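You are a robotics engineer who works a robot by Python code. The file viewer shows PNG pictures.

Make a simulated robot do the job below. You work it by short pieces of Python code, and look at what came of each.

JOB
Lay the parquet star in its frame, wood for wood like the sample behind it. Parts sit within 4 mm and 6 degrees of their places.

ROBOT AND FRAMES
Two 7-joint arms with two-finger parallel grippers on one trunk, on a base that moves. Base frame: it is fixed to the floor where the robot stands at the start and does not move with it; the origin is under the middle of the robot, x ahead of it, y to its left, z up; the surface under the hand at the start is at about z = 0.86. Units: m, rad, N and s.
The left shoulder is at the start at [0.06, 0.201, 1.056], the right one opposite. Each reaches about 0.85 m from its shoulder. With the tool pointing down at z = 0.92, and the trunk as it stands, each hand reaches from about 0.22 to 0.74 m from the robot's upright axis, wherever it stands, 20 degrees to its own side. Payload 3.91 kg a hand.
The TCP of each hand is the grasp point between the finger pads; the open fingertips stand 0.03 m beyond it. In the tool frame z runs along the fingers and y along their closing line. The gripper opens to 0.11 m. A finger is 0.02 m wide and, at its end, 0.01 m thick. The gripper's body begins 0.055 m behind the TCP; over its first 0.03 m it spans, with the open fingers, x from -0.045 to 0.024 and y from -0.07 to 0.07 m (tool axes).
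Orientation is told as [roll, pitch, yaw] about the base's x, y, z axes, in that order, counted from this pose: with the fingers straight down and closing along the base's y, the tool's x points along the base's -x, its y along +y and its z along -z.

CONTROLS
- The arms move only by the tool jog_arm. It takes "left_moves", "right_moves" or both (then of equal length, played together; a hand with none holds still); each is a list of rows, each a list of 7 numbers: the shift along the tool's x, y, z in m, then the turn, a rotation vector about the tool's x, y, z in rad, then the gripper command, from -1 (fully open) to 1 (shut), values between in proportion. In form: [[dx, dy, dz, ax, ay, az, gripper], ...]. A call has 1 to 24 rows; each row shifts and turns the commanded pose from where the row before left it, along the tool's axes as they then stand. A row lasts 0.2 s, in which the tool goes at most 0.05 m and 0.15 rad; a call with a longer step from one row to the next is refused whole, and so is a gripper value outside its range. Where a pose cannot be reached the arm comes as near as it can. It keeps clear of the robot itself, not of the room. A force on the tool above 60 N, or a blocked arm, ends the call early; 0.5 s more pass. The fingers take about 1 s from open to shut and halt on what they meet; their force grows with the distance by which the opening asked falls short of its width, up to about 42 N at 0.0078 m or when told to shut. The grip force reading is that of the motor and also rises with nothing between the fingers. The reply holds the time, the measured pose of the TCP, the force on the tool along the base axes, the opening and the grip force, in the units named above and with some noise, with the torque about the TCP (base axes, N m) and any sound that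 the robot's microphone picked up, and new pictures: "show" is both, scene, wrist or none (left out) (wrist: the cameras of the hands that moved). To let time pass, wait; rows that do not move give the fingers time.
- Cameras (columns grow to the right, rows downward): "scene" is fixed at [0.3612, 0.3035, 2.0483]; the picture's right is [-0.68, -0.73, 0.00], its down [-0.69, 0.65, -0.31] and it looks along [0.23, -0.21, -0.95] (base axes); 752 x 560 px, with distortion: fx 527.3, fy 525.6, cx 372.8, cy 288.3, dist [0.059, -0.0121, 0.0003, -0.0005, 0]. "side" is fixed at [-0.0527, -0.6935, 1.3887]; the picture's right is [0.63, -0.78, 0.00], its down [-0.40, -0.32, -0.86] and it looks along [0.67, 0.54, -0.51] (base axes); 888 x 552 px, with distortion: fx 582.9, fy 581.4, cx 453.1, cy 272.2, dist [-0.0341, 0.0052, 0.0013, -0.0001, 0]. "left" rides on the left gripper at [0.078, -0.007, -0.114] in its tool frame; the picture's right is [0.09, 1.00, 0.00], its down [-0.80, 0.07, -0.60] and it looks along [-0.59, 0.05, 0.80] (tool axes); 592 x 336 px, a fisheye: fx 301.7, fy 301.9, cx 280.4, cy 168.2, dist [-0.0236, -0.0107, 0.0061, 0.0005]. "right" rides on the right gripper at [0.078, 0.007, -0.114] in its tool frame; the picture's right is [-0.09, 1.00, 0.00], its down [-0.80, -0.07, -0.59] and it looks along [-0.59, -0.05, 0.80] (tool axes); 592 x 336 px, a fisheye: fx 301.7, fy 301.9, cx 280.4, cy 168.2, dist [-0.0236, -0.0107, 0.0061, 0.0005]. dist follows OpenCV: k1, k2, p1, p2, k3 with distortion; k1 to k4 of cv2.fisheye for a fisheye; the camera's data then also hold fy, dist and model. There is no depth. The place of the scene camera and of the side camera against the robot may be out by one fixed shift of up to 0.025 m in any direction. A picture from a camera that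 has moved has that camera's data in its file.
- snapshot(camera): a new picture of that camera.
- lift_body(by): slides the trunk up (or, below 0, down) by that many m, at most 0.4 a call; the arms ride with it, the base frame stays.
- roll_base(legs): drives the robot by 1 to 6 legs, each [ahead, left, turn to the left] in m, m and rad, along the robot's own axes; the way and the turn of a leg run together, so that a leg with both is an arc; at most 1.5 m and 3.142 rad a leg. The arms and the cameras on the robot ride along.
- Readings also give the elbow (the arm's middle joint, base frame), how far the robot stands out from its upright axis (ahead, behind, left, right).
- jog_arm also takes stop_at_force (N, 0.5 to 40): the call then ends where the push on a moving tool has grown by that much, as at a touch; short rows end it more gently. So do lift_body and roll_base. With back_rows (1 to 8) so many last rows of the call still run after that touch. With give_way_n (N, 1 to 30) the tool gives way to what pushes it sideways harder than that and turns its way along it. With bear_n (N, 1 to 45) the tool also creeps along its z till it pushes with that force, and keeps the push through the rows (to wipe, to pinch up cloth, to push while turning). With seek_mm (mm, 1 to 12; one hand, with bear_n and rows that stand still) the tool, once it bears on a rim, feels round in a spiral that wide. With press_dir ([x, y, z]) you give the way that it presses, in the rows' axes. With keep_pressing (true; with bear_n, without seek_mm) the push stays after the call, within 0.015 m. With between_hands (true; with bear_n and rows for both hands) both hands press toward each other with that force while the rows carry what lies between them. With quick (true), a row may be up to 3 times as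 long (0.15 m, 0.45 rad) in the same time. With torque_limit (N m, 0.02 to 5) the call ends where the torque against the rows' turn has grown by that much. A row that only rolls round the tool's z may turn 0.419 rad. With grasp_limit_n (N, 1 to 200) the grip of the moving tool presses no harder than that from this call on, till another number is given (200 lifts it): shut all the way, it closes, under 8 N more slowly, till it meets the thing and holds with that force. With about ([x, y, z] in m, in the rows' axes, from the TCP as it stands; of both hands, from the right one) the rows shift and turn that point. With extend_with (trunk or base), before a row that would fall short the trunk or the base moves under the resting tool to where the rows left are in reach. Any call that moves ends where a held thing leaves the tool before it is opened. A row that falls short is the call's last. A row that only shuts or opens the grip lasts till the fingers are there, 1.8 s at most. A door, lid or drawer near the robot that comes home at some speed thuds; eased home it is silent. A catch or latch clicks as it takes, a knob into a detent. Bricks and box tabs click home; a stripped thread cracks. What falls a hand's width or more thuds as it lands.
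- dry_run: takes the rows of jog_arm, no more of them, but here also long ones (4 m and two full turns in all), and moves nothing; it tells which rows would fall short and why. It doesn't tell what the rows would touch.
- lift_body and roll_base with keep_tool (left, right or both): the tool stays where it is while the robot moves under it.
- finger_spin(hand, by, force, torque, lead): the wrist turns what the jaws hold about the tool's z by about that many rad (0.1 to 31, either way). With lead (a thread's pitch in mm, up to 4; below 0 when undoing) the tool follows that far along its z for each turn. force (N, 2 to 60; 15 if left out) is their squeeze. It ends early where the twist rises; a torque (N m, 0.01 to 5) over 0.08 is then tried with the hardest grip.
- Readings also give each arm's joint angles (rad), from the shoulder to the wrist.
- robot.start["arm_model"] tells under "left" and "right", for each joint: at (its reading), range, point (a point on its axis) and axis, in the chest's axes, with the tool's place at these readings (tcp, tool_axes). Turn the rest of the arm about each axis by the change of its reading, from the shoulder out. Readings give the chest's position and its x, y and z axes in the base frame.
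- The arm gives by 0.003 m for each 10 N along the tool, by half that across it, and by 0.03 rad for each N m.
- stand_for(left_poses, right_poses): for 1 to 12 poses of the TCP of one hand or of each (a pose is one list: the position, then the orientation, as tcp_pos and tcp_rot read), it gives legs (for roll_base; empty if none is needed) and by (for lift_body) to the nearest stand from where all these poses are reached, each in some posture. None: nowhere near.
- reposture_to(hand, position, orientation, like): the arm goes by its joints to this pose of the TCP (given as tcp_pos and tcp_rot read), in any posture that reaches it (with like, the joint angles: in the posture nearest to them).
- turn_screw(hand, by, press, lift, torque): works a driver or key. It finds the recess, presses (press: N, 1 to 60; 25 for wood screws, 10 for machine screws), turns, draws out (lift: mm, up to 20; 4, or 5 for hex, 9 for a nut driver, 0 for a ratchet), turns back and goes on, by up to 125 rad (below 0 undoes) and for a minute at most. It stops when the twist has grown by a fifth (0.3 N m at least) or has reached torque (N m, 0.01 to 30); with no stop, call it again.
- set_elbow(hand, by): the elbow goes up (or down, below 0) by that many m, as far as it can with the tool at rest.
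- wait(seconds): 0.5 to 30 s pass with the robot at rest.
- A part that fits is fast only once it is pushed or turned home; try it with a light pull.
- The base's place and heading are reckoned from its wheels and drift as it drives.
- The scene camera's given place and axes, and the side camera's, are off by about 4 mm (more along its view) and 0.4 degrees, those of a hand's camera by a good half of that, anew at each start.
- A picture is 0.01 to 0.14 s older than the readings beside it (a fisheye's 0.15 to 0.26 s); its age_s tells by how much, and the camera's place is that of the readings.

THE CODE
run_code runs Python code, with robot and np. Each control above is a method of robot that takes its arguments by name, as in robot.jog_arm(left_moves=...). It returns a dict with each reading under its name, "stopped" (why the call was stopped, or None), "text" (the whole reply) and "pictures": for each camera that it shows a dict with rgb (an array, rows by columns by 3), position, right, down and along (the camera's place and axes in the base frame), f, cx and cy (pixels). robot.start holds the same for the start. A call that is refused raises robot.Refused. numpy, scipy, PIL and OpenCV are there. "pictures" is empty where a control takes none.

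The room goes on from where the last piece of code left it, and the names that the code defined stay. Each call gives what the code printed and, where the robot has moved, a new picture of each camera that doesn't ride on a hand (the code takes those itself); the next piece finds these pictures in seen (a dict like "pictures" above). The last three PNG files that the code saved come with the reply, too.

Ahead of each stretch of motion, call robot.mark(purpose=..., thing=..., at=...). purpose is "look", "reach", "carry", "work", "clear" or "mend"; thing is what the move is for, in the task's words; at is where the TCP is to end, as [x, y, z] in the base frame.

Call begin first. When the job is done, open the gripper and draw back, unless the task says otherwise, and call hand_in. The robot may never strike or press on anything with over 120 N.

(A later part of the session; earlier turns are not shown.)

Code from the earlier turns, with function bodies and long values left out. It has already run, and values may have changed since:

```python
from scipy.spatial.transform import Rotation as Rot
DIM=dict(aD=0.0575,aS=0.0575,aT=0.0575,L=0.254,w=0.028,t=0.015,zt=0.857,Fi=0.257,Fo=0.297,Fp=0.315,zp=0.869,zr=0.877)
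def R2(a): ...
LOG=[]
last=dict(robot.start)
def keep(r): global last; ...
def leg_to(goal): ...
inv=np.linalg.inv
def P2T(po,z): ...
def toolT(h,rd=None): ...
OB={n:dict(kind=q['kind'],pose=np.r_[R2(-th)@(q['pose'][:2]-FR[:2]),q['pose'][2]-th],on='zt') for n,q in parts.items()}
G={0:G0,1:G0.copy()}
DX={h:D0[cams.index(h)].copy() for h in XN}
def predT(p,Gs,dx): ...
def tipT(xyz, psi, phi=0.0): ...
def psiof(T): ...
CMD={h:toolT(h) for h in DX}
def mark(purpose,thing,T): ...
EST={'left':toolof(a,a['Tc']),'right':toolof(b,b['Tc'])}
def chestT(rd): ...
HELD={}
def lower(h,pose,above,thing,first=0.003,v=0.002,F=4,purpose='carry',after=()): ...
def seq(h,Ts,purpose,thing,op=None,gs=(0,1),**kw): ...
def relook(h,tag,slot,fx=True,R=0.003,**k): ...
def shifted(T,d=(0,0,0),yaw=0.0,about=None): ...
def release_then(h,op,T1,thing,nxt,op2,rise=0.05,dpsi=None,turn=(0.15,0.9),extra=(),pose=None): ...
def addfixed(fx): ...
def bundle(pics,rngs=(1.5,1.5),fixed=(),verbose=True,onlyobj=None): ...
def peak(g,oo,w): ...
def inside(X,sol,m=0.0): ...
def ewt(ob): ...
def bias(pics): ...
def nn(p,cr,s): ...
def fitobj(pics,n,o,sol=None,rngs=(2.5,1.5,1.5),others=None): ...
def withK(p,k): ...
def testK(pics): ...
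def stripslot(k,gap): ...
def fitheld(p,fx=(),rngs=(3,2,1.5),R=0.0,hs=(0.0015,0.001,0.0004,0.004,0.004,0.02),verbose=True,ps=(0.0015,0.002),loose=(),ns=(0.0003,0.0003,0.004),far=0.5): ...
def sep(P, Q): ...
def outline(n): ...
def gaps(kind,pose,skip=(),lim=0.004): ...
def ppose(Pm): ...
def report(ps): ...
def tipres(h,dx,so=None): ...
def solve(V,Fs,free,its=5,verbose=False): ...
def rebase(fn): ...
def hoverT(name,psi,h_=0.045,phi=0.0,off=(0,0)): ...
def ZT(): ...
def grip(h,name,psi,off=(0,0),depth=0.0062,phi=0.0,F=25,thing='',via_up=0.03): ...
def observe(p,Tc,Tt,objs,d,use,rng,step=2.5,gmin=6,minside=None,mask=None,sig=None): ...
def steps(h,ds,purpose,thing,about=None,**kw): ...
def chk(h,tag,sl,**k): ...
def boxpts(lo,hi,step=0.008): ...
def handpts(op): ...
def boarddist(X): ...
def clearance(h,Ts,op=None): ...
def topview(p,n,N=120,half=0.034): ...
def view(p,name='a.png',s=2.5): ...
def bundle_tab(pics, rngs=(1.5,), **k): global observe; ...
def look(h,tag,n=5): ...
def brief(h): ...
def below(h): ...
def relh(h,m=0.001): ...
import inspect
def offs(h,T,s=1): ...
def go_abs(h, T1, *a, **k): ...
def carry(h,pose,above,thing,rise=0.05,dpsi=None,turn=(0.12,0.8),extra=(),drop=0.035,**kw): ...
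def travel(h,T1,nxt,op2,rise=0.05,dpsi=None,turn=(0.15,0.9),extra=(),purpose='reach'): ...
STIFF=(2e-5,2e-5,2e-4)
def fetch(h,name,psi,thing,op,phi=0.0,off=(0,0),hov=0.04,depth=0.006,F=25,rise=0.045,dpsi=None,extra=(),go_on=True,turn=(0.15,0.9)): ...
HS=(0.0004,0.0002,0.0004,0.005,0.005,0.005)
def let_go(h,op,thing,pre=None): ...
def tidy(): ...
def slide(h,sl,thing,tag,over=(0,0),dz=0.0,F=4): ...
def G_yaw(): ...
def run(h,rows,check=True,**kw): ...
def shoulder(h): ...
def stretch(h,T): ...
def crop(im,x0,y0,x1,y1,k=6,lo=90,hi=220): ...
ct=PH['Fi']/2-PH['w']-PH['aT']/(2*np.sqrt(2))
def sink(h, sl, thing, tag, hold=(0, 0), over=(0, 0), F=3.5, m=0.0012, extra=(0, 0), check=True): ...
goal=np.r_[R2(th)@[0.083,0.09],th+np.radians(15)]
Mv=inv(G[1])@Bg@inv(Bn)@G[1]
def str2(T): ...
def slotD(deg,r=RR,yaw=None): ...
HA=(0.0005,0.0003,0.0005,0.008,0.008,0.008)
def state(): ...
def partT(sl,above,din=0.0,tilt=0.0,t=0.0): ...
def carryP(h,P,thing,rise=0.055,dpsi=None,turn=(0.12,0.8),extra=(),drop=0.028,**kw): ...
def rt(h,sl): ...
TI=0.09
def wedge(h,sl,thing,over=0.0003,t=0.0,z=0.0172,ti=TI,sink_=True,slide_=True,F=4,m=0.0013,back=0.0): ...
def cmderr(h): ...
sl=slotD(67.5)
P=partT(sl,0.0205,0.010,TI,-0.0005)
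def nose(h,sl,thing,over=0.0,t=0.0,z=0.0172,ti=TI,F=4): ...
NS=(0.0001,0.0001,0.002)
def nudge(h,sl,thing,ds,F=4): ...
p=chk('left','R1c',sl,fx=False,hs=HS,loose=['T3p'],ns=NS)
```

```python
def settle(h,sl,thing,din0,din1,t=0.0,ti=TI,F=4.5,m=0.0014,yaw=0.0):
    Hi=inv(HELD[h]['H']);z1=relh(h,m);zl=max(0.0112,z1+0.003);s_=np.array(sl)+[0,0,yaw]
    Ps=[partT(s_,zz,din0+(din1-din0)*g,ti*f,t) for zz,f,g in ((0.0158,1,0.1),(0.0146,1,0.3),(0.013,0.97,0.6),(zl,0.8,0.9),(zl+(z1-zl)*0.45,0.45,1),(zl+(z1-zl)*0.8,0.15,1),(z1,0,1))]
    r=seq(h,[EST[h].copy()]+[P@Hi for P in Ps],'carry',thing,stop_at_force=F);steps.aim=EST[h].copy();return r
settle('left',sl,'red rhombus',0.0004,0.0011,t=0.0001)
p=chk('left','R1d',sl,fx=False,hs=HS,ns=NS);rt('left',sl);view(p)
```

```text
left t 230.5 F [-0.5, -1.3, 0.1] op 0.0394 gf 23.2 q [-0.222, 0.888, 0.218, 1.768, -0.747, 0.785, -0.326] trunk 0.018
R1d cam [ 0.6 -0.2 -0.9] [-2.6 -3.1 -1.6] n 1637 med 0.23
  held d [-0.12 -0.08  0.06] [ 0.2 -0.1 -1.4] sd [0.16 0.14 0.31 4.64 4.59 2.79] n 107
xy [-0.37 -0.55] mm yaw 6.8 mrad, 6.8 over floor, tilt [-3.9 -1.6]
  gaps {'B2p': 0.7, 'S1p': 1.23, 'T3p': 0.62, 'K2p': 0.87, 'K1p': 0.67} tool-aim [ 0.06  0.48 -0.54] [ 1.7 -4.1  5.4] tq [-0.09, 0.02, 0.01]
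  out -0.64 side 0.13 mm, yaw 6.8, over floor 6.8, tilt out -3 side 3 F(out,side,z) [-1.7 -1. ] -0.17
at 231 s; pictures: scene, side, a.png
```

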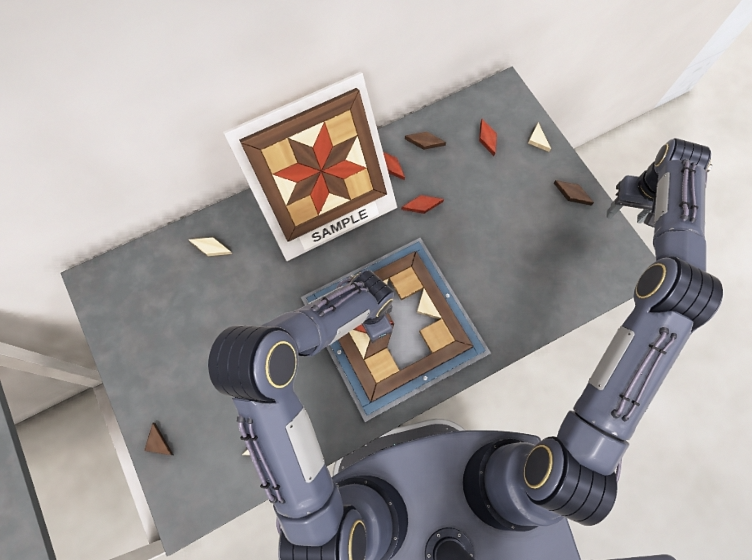

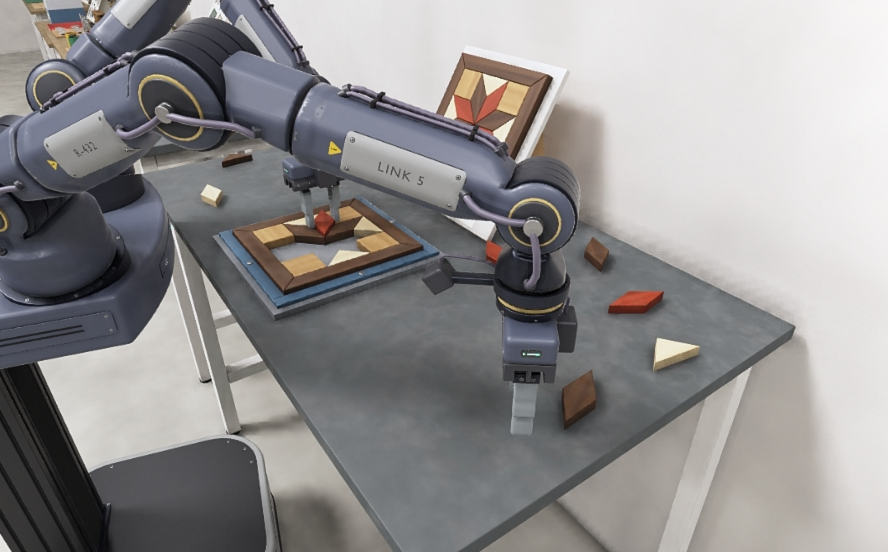

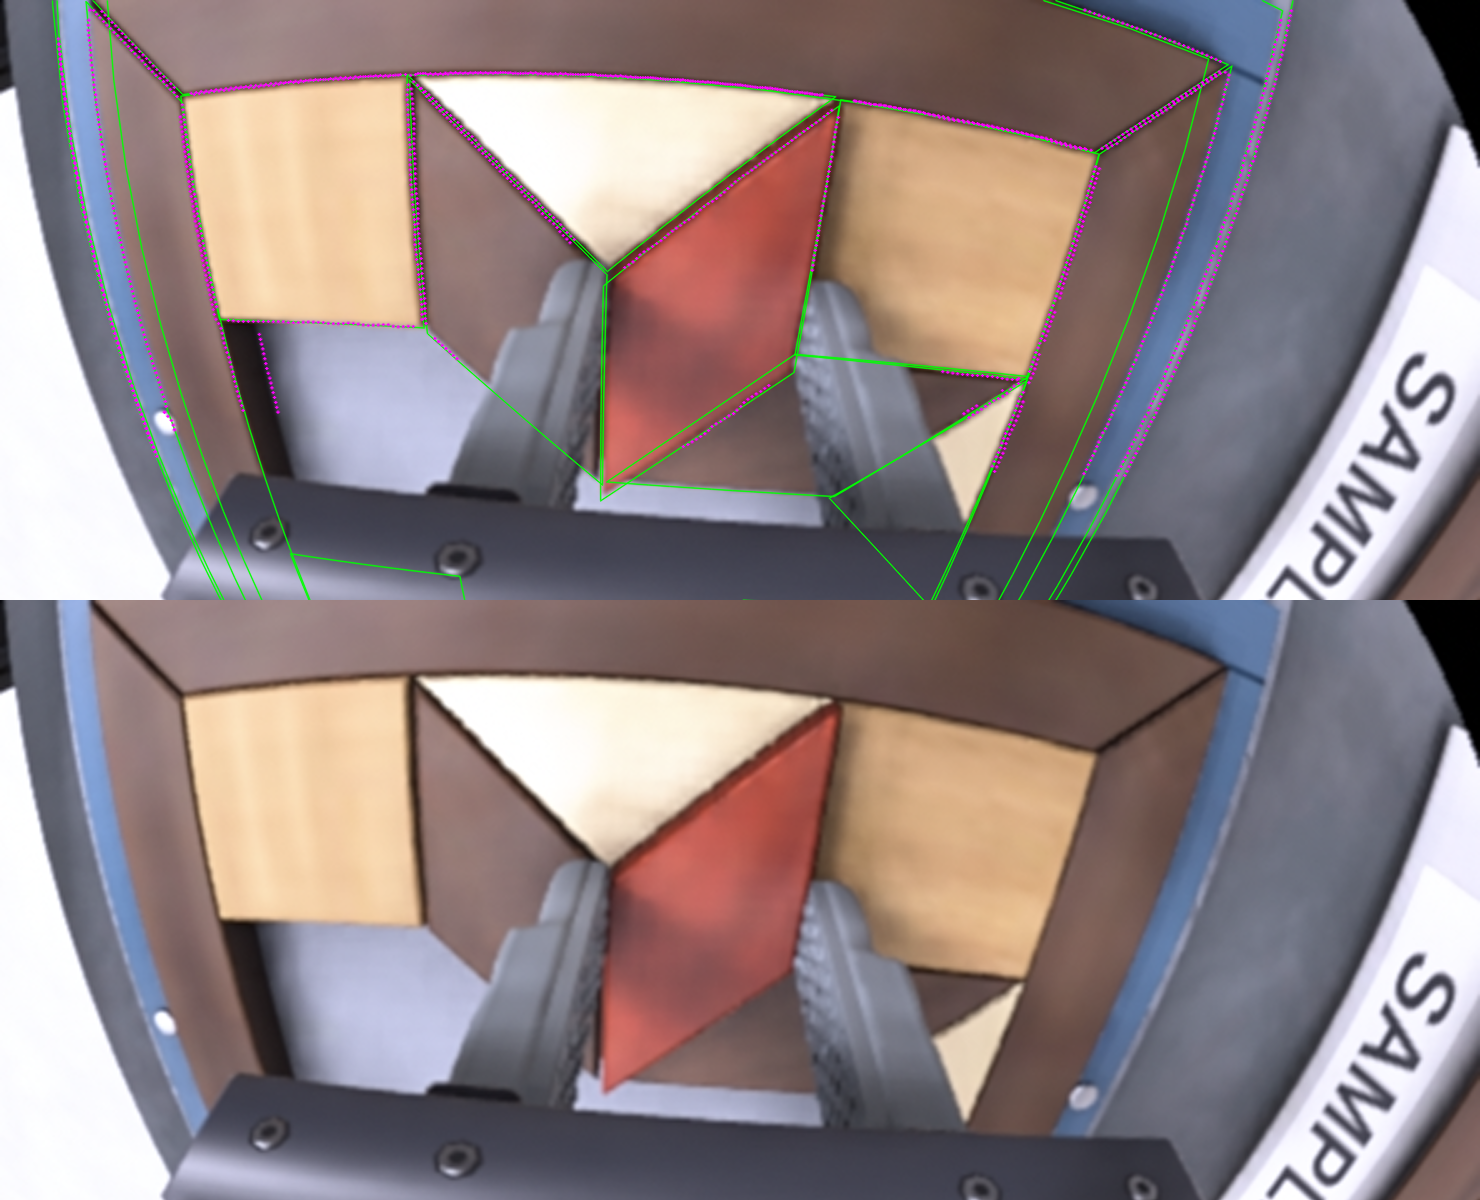

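```python
p=let_go('left',0.049,'red rhombus');state();view(p)
for xy in ((0.08,0.33),(0.05,0.36),(0.03,0.33)):
    print(xy,(Mv@np.r_[xy,1,1])[:3].round(3))
```

```text
left t 231.8 F [-0.4, 0.1, -0.2] op 0.0485 gf 0.1 q [-0.218, 0.888, 0.22, 1.766, -0.744, 0.789, -0.33] trunk 0.018
relR1p cam [ 0.7  0.5 -0. ] [0.3 3.  1.4] n 1841 med 0.26
  moved {'B3p': [0.3, -0.0, -1.1], 'B2p': [0.1, 0.2, 0.7], 'B1p': [0.2, 0.2, 1.9], 'S4p': [0.3, 0.2, 1.2], 'S1p': [-0.3, 0.4, -3.4], 'T2p': [0.1, 0.4, 0.9], 'T3p': [0.6, 0.1, -0.9], 'K2p': [0.3, -1.3, -6.6], 'K1p': [0.3, -0.4, -8.2], 'R1p': [0.1, -0.6, -7.6]}
R1p at [  20.86   49.94 1177.32] {'B2p': 1.73, 'S1p': 0.85, 'T3p': 0.82, 'K2p': 1.5, 'K1p': 0.41}
S2p 70.56 -70.60 yaw -2.3 {'B4p': 0.53, 'B1p': 1.69, 'T2p': 1.66, 'T1p': 1.01}
S4p -70.68 71.59 yaw 2.9 {'B3p': -0.17, 'B2p': 0.38, 'T3p': 1.62, 'K1p': 0.98}
S3p -71.45 -70.45 yaw 3.8 {'B4p': 1.12, 'B3p': -0.49, 'T1p': 1.71}
S1p 71.20 71.66 yaw -8.0 {'B2p': 0.02, 'B1p': 0.53, 'T2p': 1.33, 'T3p': 1.45, 'K2p': 1.48, 'R1p': 0.85}
T2p 79.49 0.81 yaw -12.7 {'B1p': 0.68, 'S2p': 1.66, 'S1p': 1.33, 'K2p': -0.97}
T1p -0.14 -78.85 yaw 3.4 {'B4p': 1.12, 'S2p': 1.01, 'S3p': 1.71}
T3p 0.51 79.98 yaw 4.5 {'B2p': 0.33, 'S4p': 1.62, 'S1p': 1.45, 'K1p': 1.3, 'R1p': 0.82}
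K2p slot 22.5 r 55.33 t -0.54 yaw 0.4 {'B1p': 0.53, 'S1p': 1.48, 'T2p': -0.97, 'K1p': 2.34, 'R1p': 1.5}
K1p slot 112.5 r 53.28 t -0.08 yaw -4.6 {'B2p': 2.44, 'S4p': 0.98, 'T3p': 1.3, 'K2p': 2.34, 'R1p': 0.41}
R1p slot 67.5 r 54.13 t -0.16 yaw -0.8 {'B2p': 1.73, 'S1p': 0.85, 'T3p': 0.82, 'K2p': 1.5, 'K1p': 0.41}
(0.08, 0.33) [-0.084  0.288  1.   ]
(0.05, 0.36) [-0.125  0.299  1.   ]
(0.03, 0.33) [-0.128  0.263  1.   ]
at 232 s; pictures: scene, side, a.png
```

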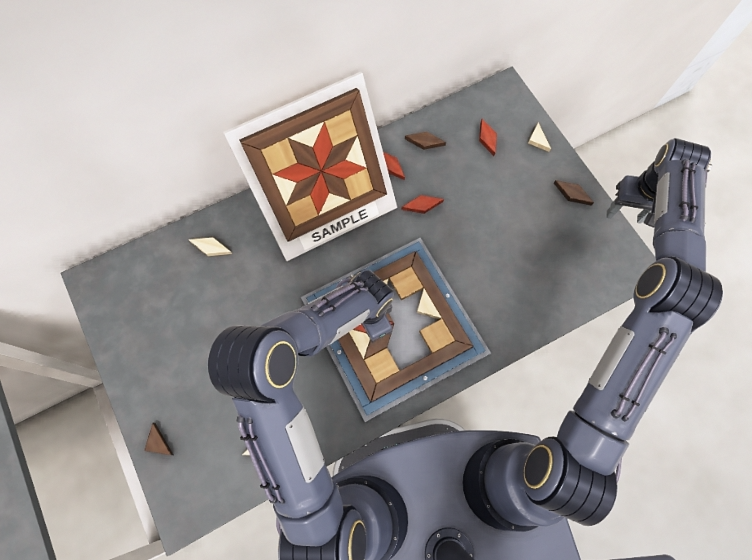

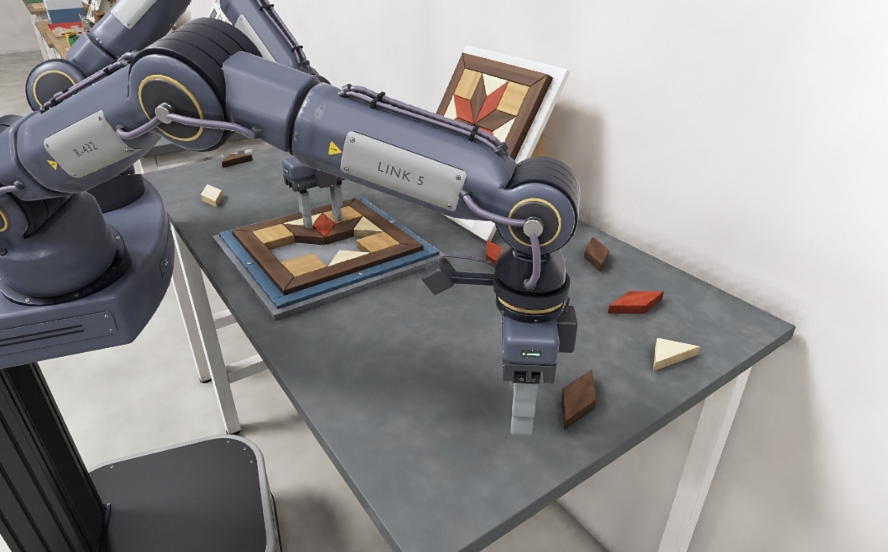

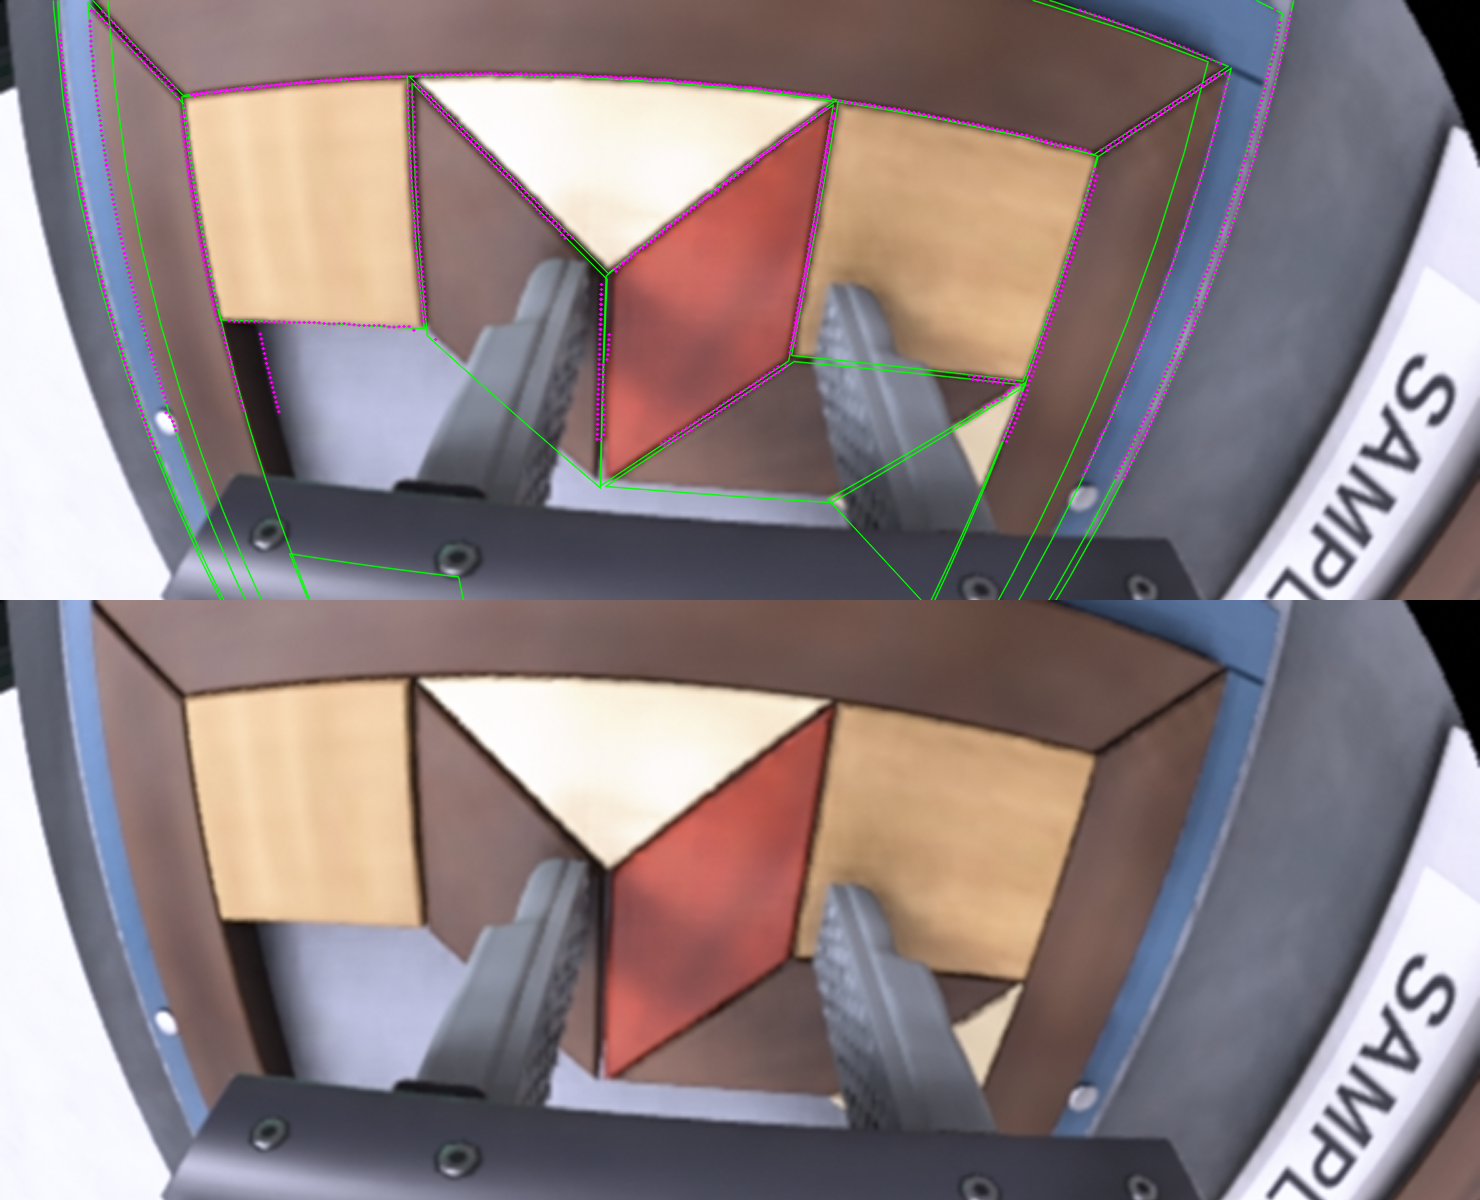

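```python
tidy()
travel('left',tipT([0.08,0.33,0.97],np.radians(-70)),'red rhombus',0.11,rise=0.05,purpose='clear')
leg,cl=leg_to(goal);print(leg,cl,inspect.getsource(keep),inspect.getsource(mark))
b0=np.array(last['robot x, y, heading']);print(b0)
rel0={h:inv(P2T(b0,0.0))@CMD[h] for h in CMD}
```

```text
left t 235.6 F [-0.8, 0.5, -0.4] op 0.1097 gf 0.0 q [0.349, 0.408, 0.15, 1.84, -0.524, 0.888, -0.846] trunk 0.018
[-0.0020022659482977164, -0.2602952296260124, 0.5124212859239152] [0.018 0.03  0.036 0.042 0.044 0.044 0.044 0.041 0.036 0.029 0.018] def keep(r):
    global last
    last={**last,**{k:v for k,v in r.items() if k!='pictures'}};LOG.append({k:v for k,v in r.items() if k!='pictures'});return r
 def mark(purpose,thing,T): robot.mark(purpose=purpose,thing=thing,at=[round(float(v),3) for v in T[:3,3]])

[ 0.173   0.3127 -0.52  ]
at 236 s; pictures: scene, side
```

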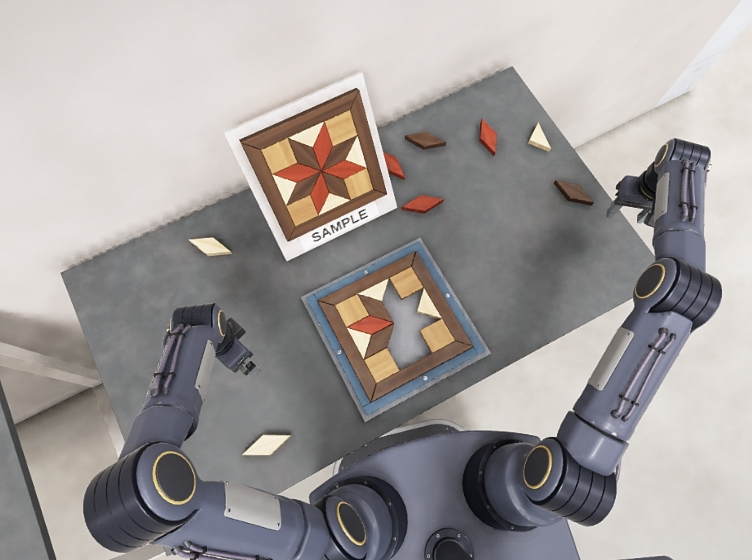

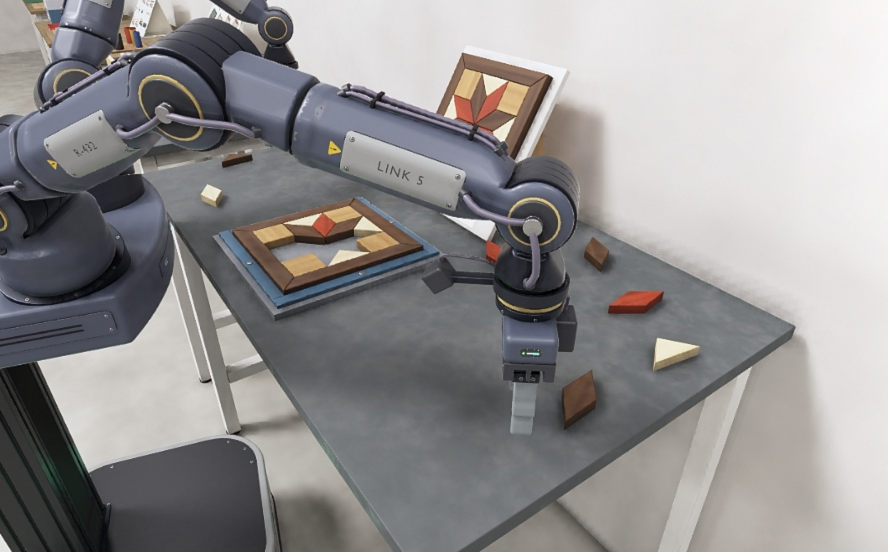

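```python
mark('reach','maple triangle',G[1]@Mv@inv(G[1])@CMD['right'])
r=keep(robot.roll_base(legs=[leg]));print(r['stopped'],r['text'][:1500])
b1=np.array(last['robot x, y, heading']);print(b1,goal)
for h in CMD:
    CMD[h]=P2T(b1,0.0)@rel0[h];print(h,((toolT(h)-CMD[h])[:3,3]*1e3).round(1),(Rot.from_matrix(toolT(h)[:3,:3]@CMD[h][:3,:3].T).as_rotvec()*1e3).round(1))
```

```text
None time_s: 237.8
left_tcp_pos: [0.5347, 0.385, 1.0012]
left_tcp_rot: [0.003, 0.004, -0.97]
left_ft_force: [0.0, -0.7, 0.5]
left_wrist_torque: [0.01, -0.02, 0.01]
left_opening: 0.1097
left_gripper_force: 0.0
left_joint angles: [0.344, 0.408, 0.148, 1.84, -0.529, 0.888, -0.84]
left_elbow: [0.2922, 0.4156, 1.4036]
right_tcp_pos: [0.6441, -0.5143, 0.9667]
right_tcp_rot: [-0.007, 0.002, -0.435]
right_ft_force: [-0.5, 0.2, 0.4]
right_wrist_torque: [0.01, -0.01, -0.02]
right_opening: 0.0553
right_gripper_force: 0.0
right_joint angles: [0.581, 0.963, -0.086, 0.677, -0.229, 1.299, -0.152]
right_elbow: [0.3915, -0.344, 1.2584]
trunk travel left (down, up): [-0.572, 0.018]
robot x, y, heading: [0.1002, 0.0681, -0.001]
stands out: [0.597, 0.287, 0.415, 0.639]
chest position: [0.1055, 0.0673, 1.1281]
chest axes: [[1.0, -0.0053, -0.0022], [0.0053, 1.0, 0.0007], [0.0022, -0.0007, 1.0]]
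[ 0.1002  0.0681 -0.001 ] [ 0.10395862  0.06466534 -0.00757871]
left [ 7.7 -1.8  1.3] [ 5.4  0.4 -5. ]
right [ 3.  -2.4 -0.2] [-2.6  3.4 -4.7]
at 238 s; pictures: scene, side
```

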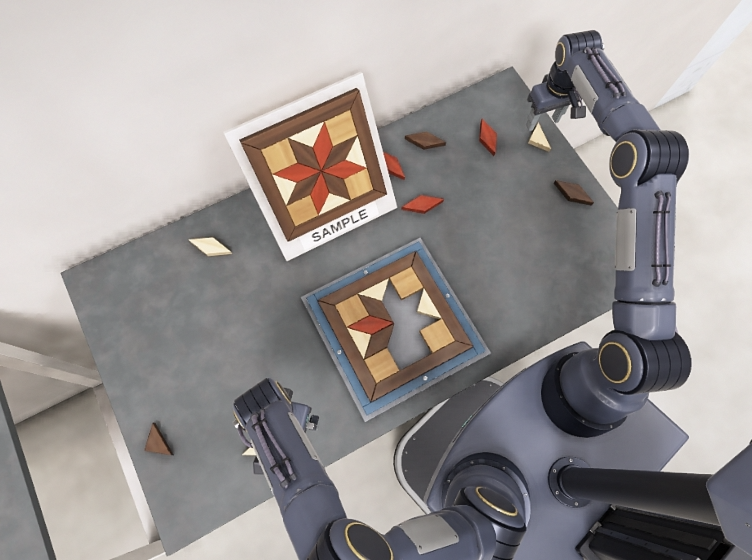

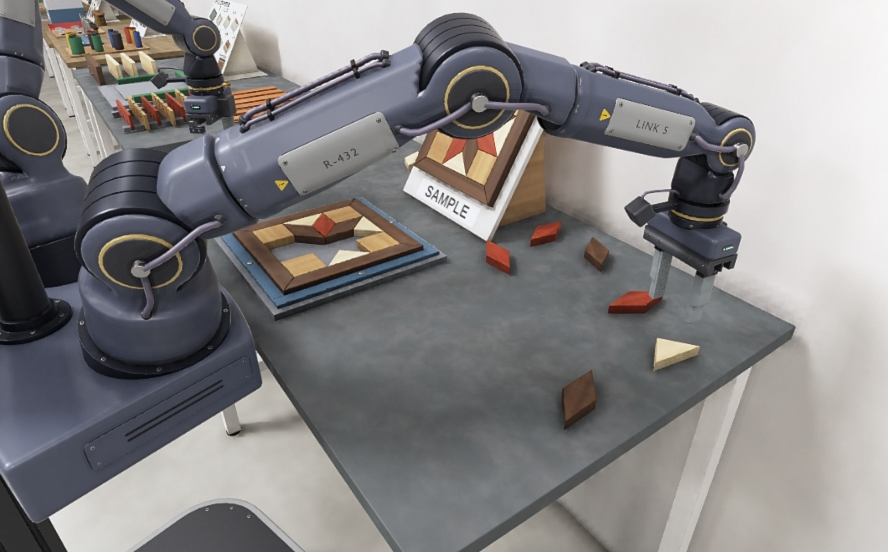

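```python
for l in LOG[-8:]: print(l.get('time_s'),l.get('robot x, y, heading'),l.get('chest position'),l.get('chest axes',[0])[0])
G[2]=G[1].copy();STAND=2
pr=look('right','hovT4');pl=look('left','parkL')
for l in LOG[-2:]: print(l.get('time_s'),l.get('robot x, y, heading'),l.get('chest position'),l.get('chest axes',[0])[0])
for q in (pr,pl):
    T0=q['Tc'].copy();fitheld(q,R=0.016,rngs=(6,4,3,2,1.5),ps=(0.01,0.003),ns=STIFF)
    print(q['hand'],{n:len(o) for n,o in q['obs'].items()},(q['sd']['c']*1e3).round(2))
view(pr);import shutil;shutil.copy('a.png','b.png');view(pl)
```

```text
228.2 [0.173, 0.3126, -0.52] [0.1714, 0.3103, 1.1273] [0.8675, -0.4975, -0.0025]
228.7 [0.173, 0.3126, -0.52] [0.1715, 0.3102, 1.1273] [0.8675, -0.4974, -0.0025]
230.5 [0.173, 0.3127, -0.52] [0.1714, 0.3102, 1.1273] [0.8675, -0.4973, -0.0025]
231.0 [0.173, 0.3127, -0.52] [0.1714, 0.3102, 1.1273] [0.8675, -0.4974, -0.0024]
231.8 [0.173, 0.3127, -0.52] [0.1715, 0.3105, 1.1273] [0.8676, -0.4973, -0.0024]
232.3 [0.173, 0.3127, -0.52] [0.1715, 0.3104, 1.1273] [0.8675, -0.4974, -0.0024]
235.6 [0.173, 0.3127, -0.52] [0.1714, 0.3115, 1.1262] [0.8675, -0.4974, -0.0022]
237.8 [0.1002, 0.0681, -0.001] [0.1055, 0.0673, 1.1281] [1.0, -0.0053, -0.0022]
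238.3 [0.1002, 0.0682, -0.001] [0.1055, 0.0676, 1.1281] [1.0, -0.0056, -0.0022]
238.8 [0.1002, 0.0683, -0.001] [0.1055, 0.0677, 1.1281] [1.0, -0.0056, -0.0022]
hovT4 cam [ 0.6 -0.6 -1.4] [-1.3  0.6  2.3] n 382 med 0.31
right {'K3': 67, 'R3': 30, 'R4': 128, 'T4': 157} [0.33 0.62 0.45 2.68 1.45 0.92]
parkL cam [-1.4 -1.5 -0.4] [ 0.7 -1.1  3.7] n 311 med 0.17
left {'F': 175, 'X2': 69, 'X3': 67} [0.43 0.59 0.25 2.35 1.08 0.92]
at 239 s; pictures: scene, side, b.png, a.png
```

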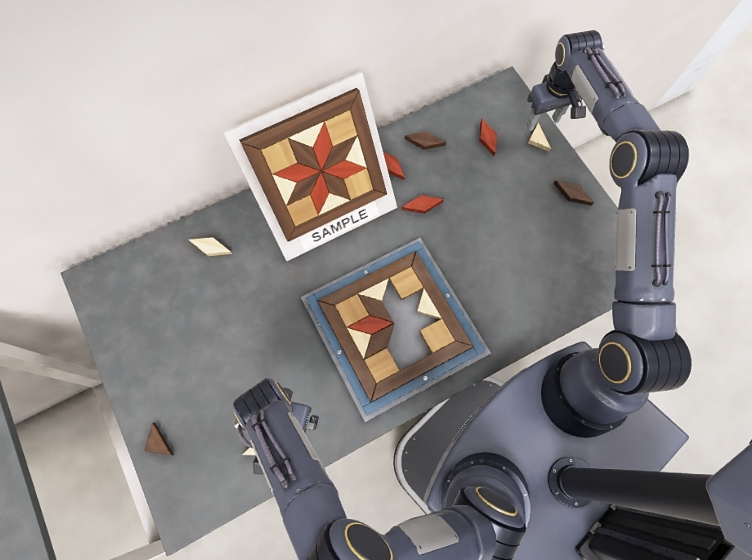

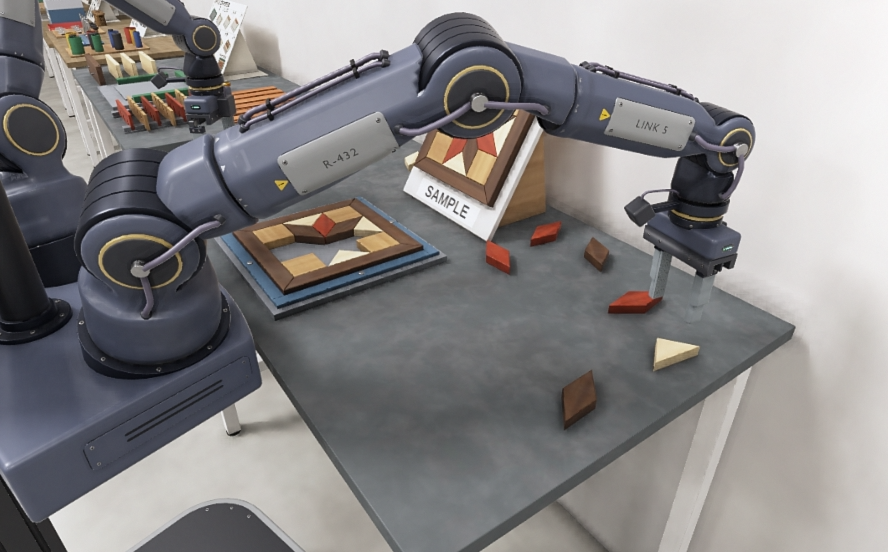

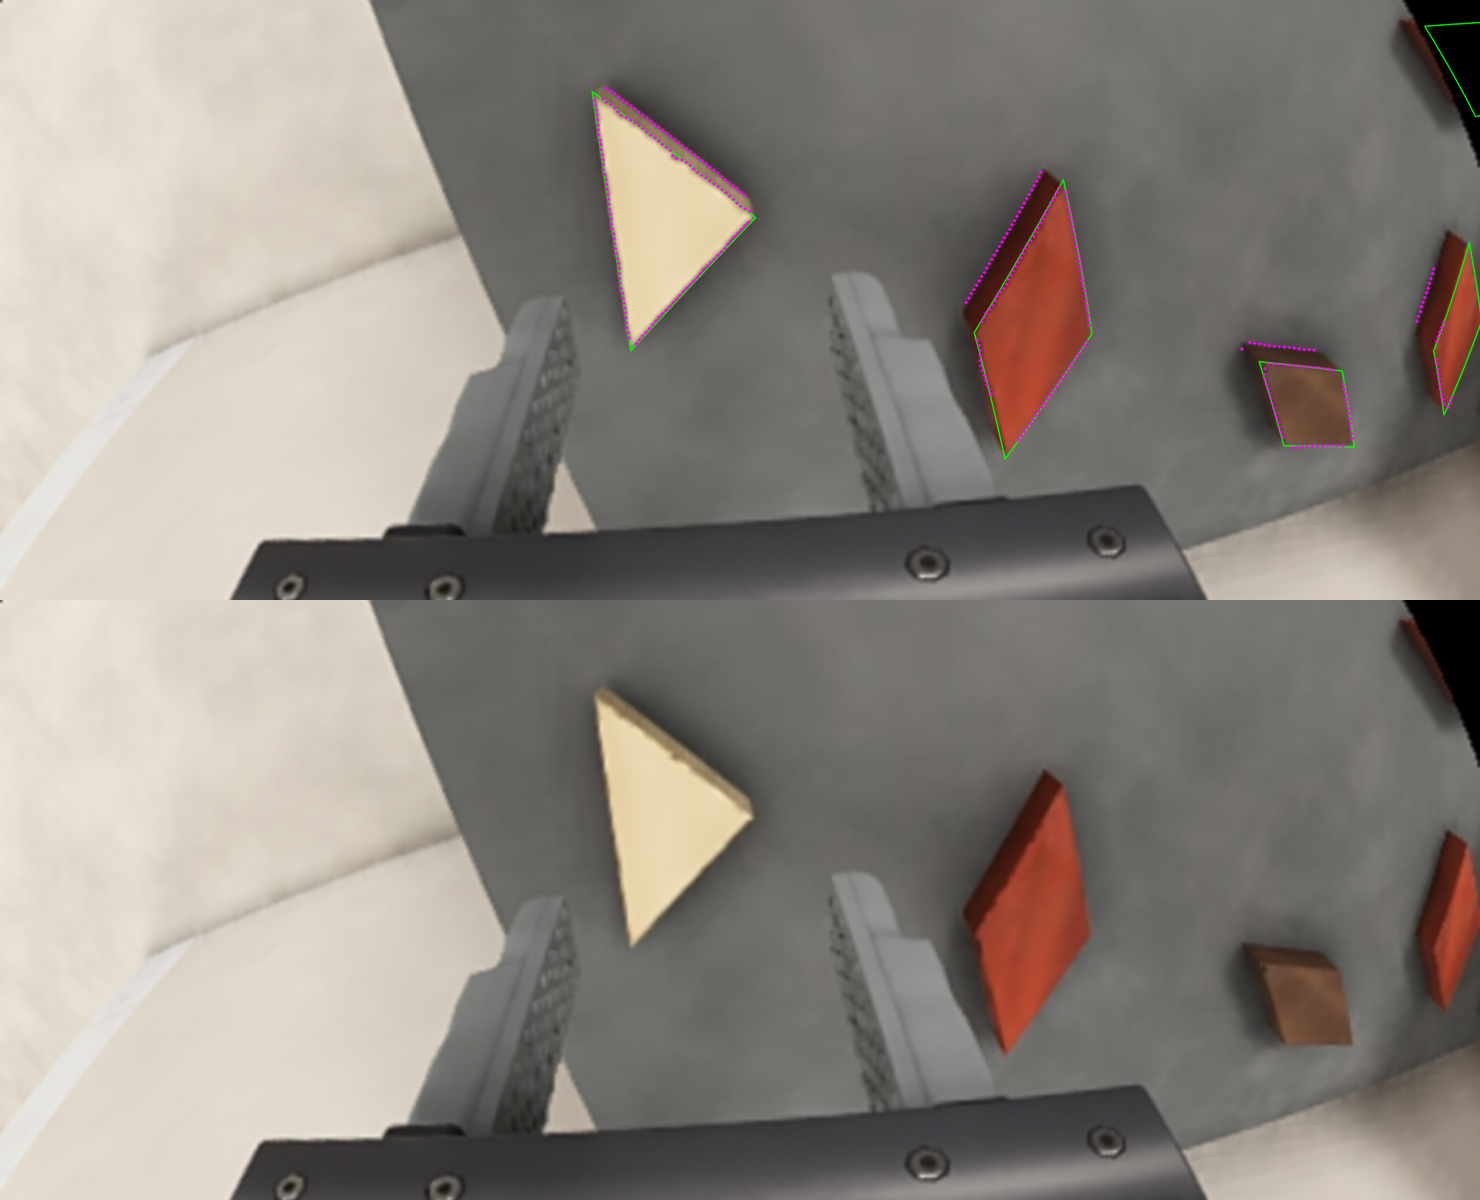

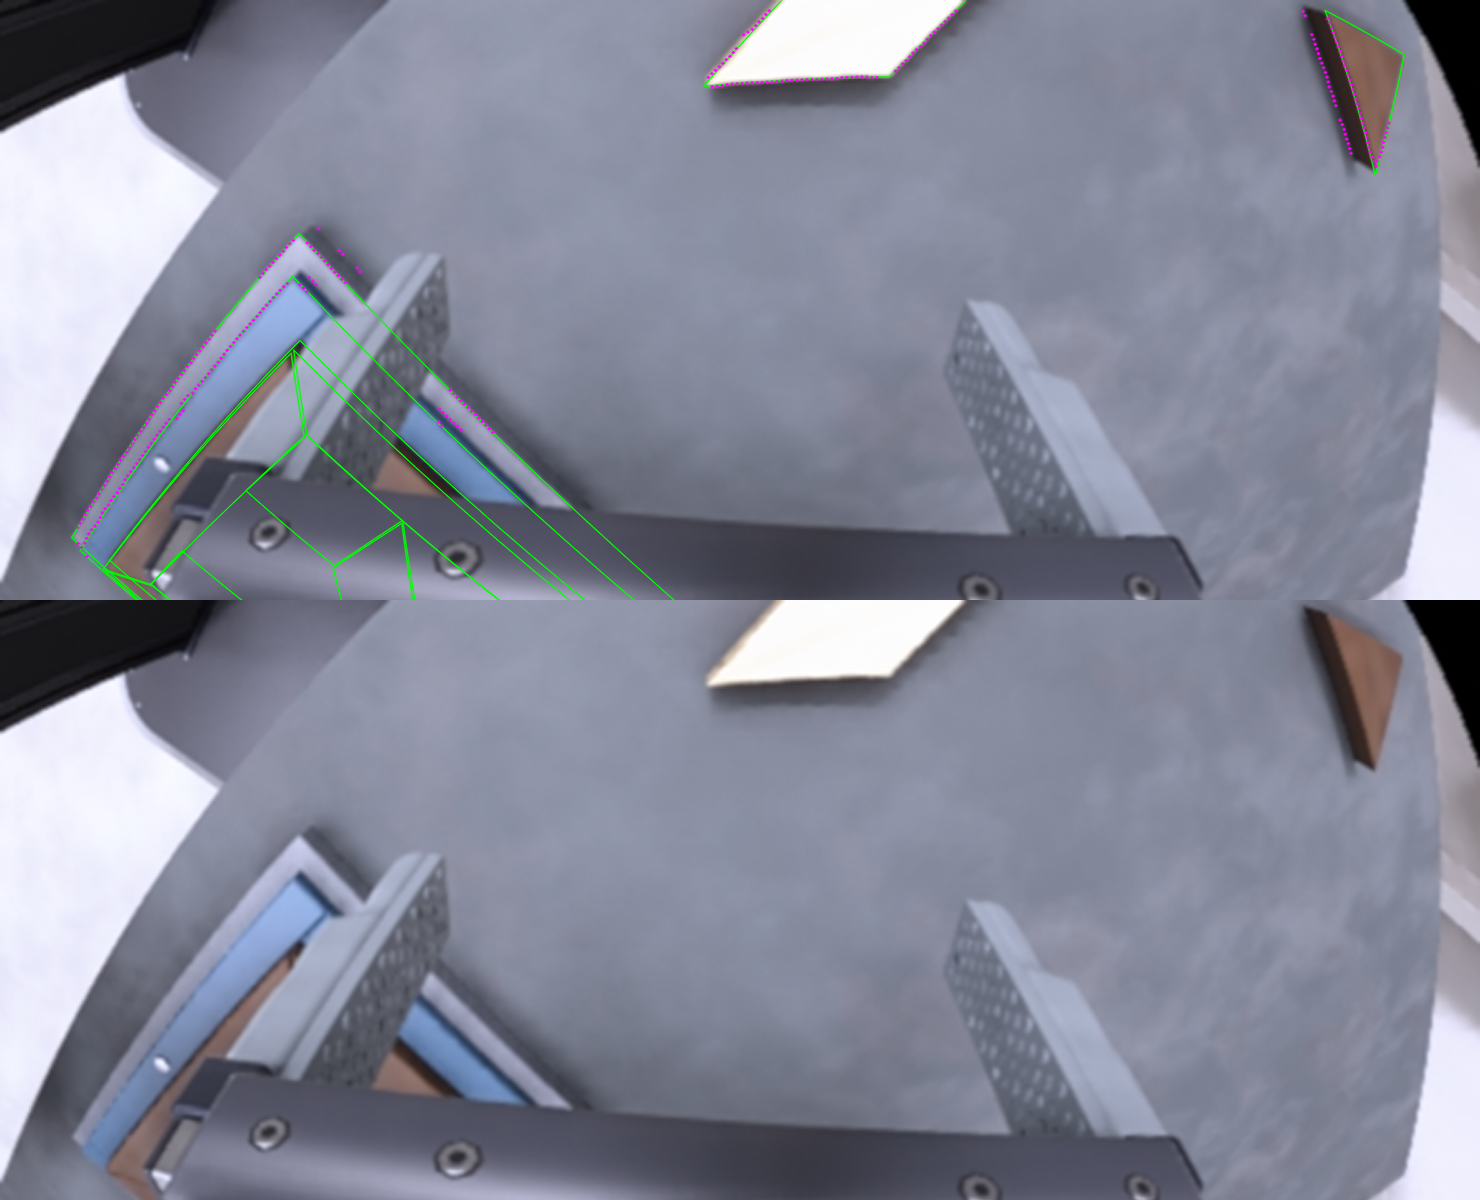

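```python
corr=P2T([-0.00066,-0.0011,0.0024],0.0);G[2]=G[1]@inv(corr)
Cold=P2T([0.1714,0.3112,-0.5206],0.0);Cnew=P2T([0.1055,0.0677,-0.0056],0.0)
for h in CMD:
    CMD[h]=Cnew@inv(Cold)@P2T(b0,0.0)@rel0[h];cmderr(h)
pr['Tc']=predT(pr,G[2],DX['right']);fitheld(pr,R=0.003,loose=['T4','R4','K3'],ns=STIFF);cmderr('right')
print(shoulder('right'),np.degrees(psiof(EST['right'])),np.degrees(OB['T4']['pose'][2]))
p=grip('right','T4',OB['T4']['pose'][2],depth=0.0052,F=20,thing='maple triangle');cmderr('right');view(p)
```

```text
true-expected [ 0.9 -1.3  1. ] [ 3.3 -0.   0.5]
true-expected [-0.2 -0.7 -0.7] [-5.8  2.  -2.3]
hovT4 cam [-0.3 -1.1  0.2] [-1.7  0.8 -0.9] n 378 med 0.16
  moved {'K3': [1.2, 0.1, -0.6], 'R4': [1.2, -0.9, -4.9], 'T4': [-0.1, -1.6, -2.9]}
true-expected [-0.6 -2.   0.9] [-6.2  2.2 -3.1]
[-0.30539657 -0.30771434  1.12827097] -9.752139266385528 -10.00711533851395
right t 241.9 F [-0.6, -1.3, 0.6] op 0.0392 gf 19.9 q [0.623, 1.058, -0.086, 0.693, -0.218, 1.183, -0.155] trunk 0.018
gripT4 cam [-0.1  0.2 -0. ] [ 0.3  0.5 -1. ] n 316 med 0.13
  held d [-0.08  0.01 -0.  ] [ 0.3 -0.3 -0.4] sd [0.22 0.09 0.34 2.96 2.91 3.18] n 150
tool-aim [-1.2 -0.2 -1.2] moved by the grip: xy [ 1.3  -0.05] mm yaw -1.3 mrad, -11.3 over floor, tilt [0.2 0.1] tip in part [-2.5  -0.68  9.69] op 0.0392
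true-expected [-1.9 -2.5 -0.3] [-7.3  5.4 -5.9]
at 242 s; pictures: scene, side, a.png
```

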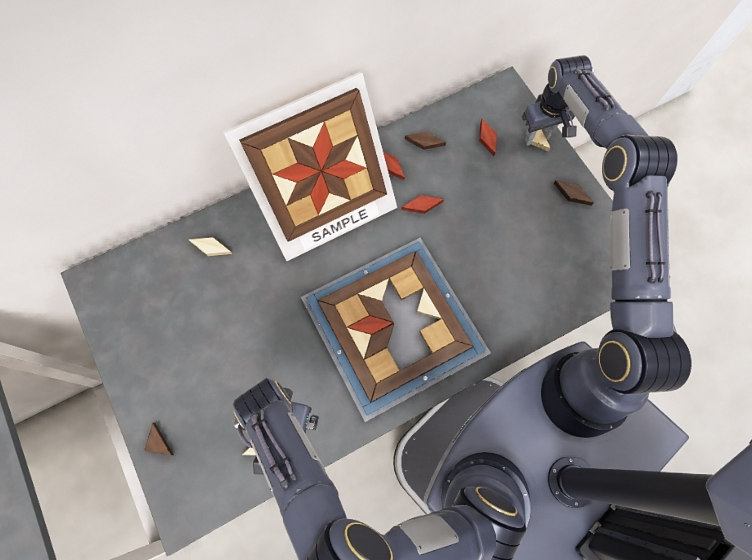

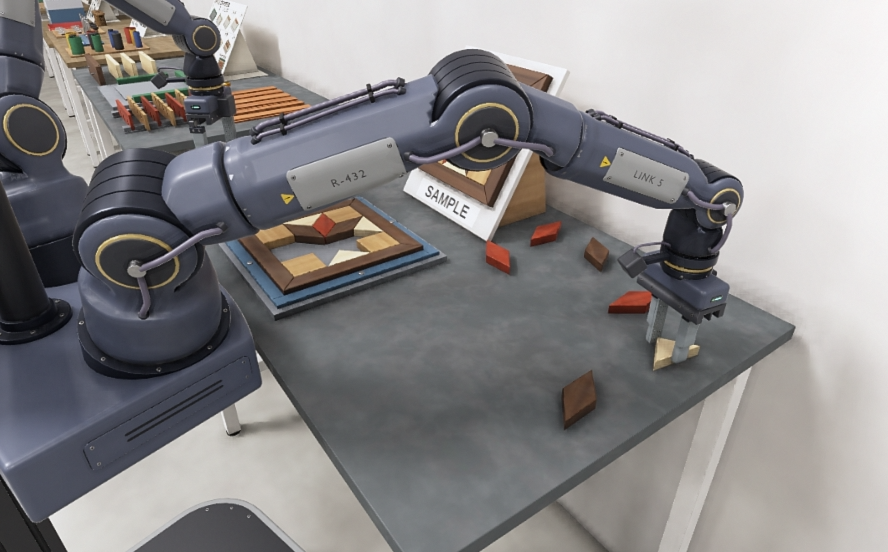

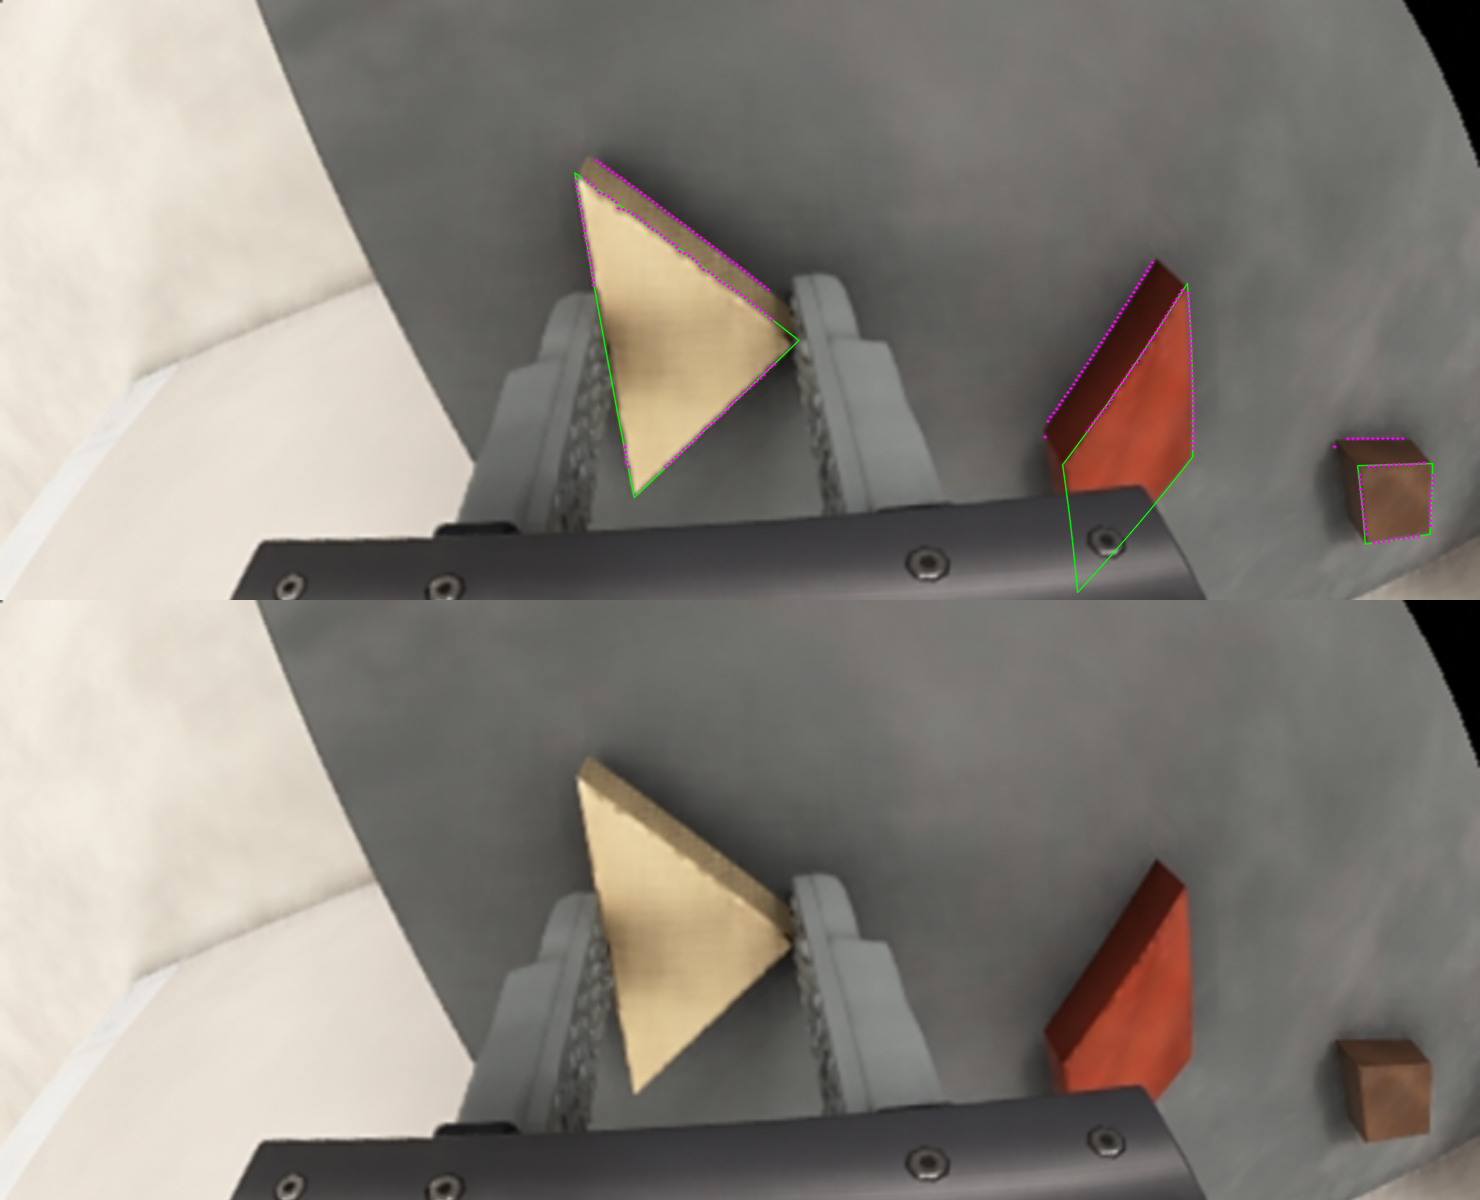

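```python
sl=np.array([-ct,0.0003,-np.pi/2])
carry('right',sl+[0.003,0,0],0.0235,'maple triangle',rise=0.06,drop=0.022)
p=chk('right','T4a',sl,fx=False,R=0.006,hs=HA,ns=NS);cmderr('right');view(p)
```

```text
right t 248.3 F [-0.1, 0.5, -0.2] op 0.0392 gf 20.2 q [-0.962, 0.927, -0.403, 1.874, 0.087, 0.613, 2.436] trunk 0.018
T4a cam [-2.8  2.5 -0.7] [-3.7  0.6 -1.1] n 1545 med 0.28
  moved {'B3p': [-0.1, 0.0, 2.8], 'S4p': [-0.2, 0.0, -0.8], 'S1p': [0.2, -0.1, 0.9]}
  held d [-0.34 -0.13  0.18] [-1.7  3.3  4.4] sd [0.23 0.12 0.33 6.92 6.47 3.3 ] n 143
xy [1.82 0.25] mm yaw -9.5 mrad, 20.7 over floor, tilt [2.8 6.1]
  gaps {'B3p': 1.13, 'S4p': 1.26, 'S3p': 1.72} tool-aim [-0.86  0.97 -2.69] [-9.3  4.5 -5.1] tq [-0.03, 0.0, -0.01]
true-expected [-0.9  1.  -2.7] [-9.3  4.5 -5.1]
at 249 s; pictures: scene, side, a.png
```

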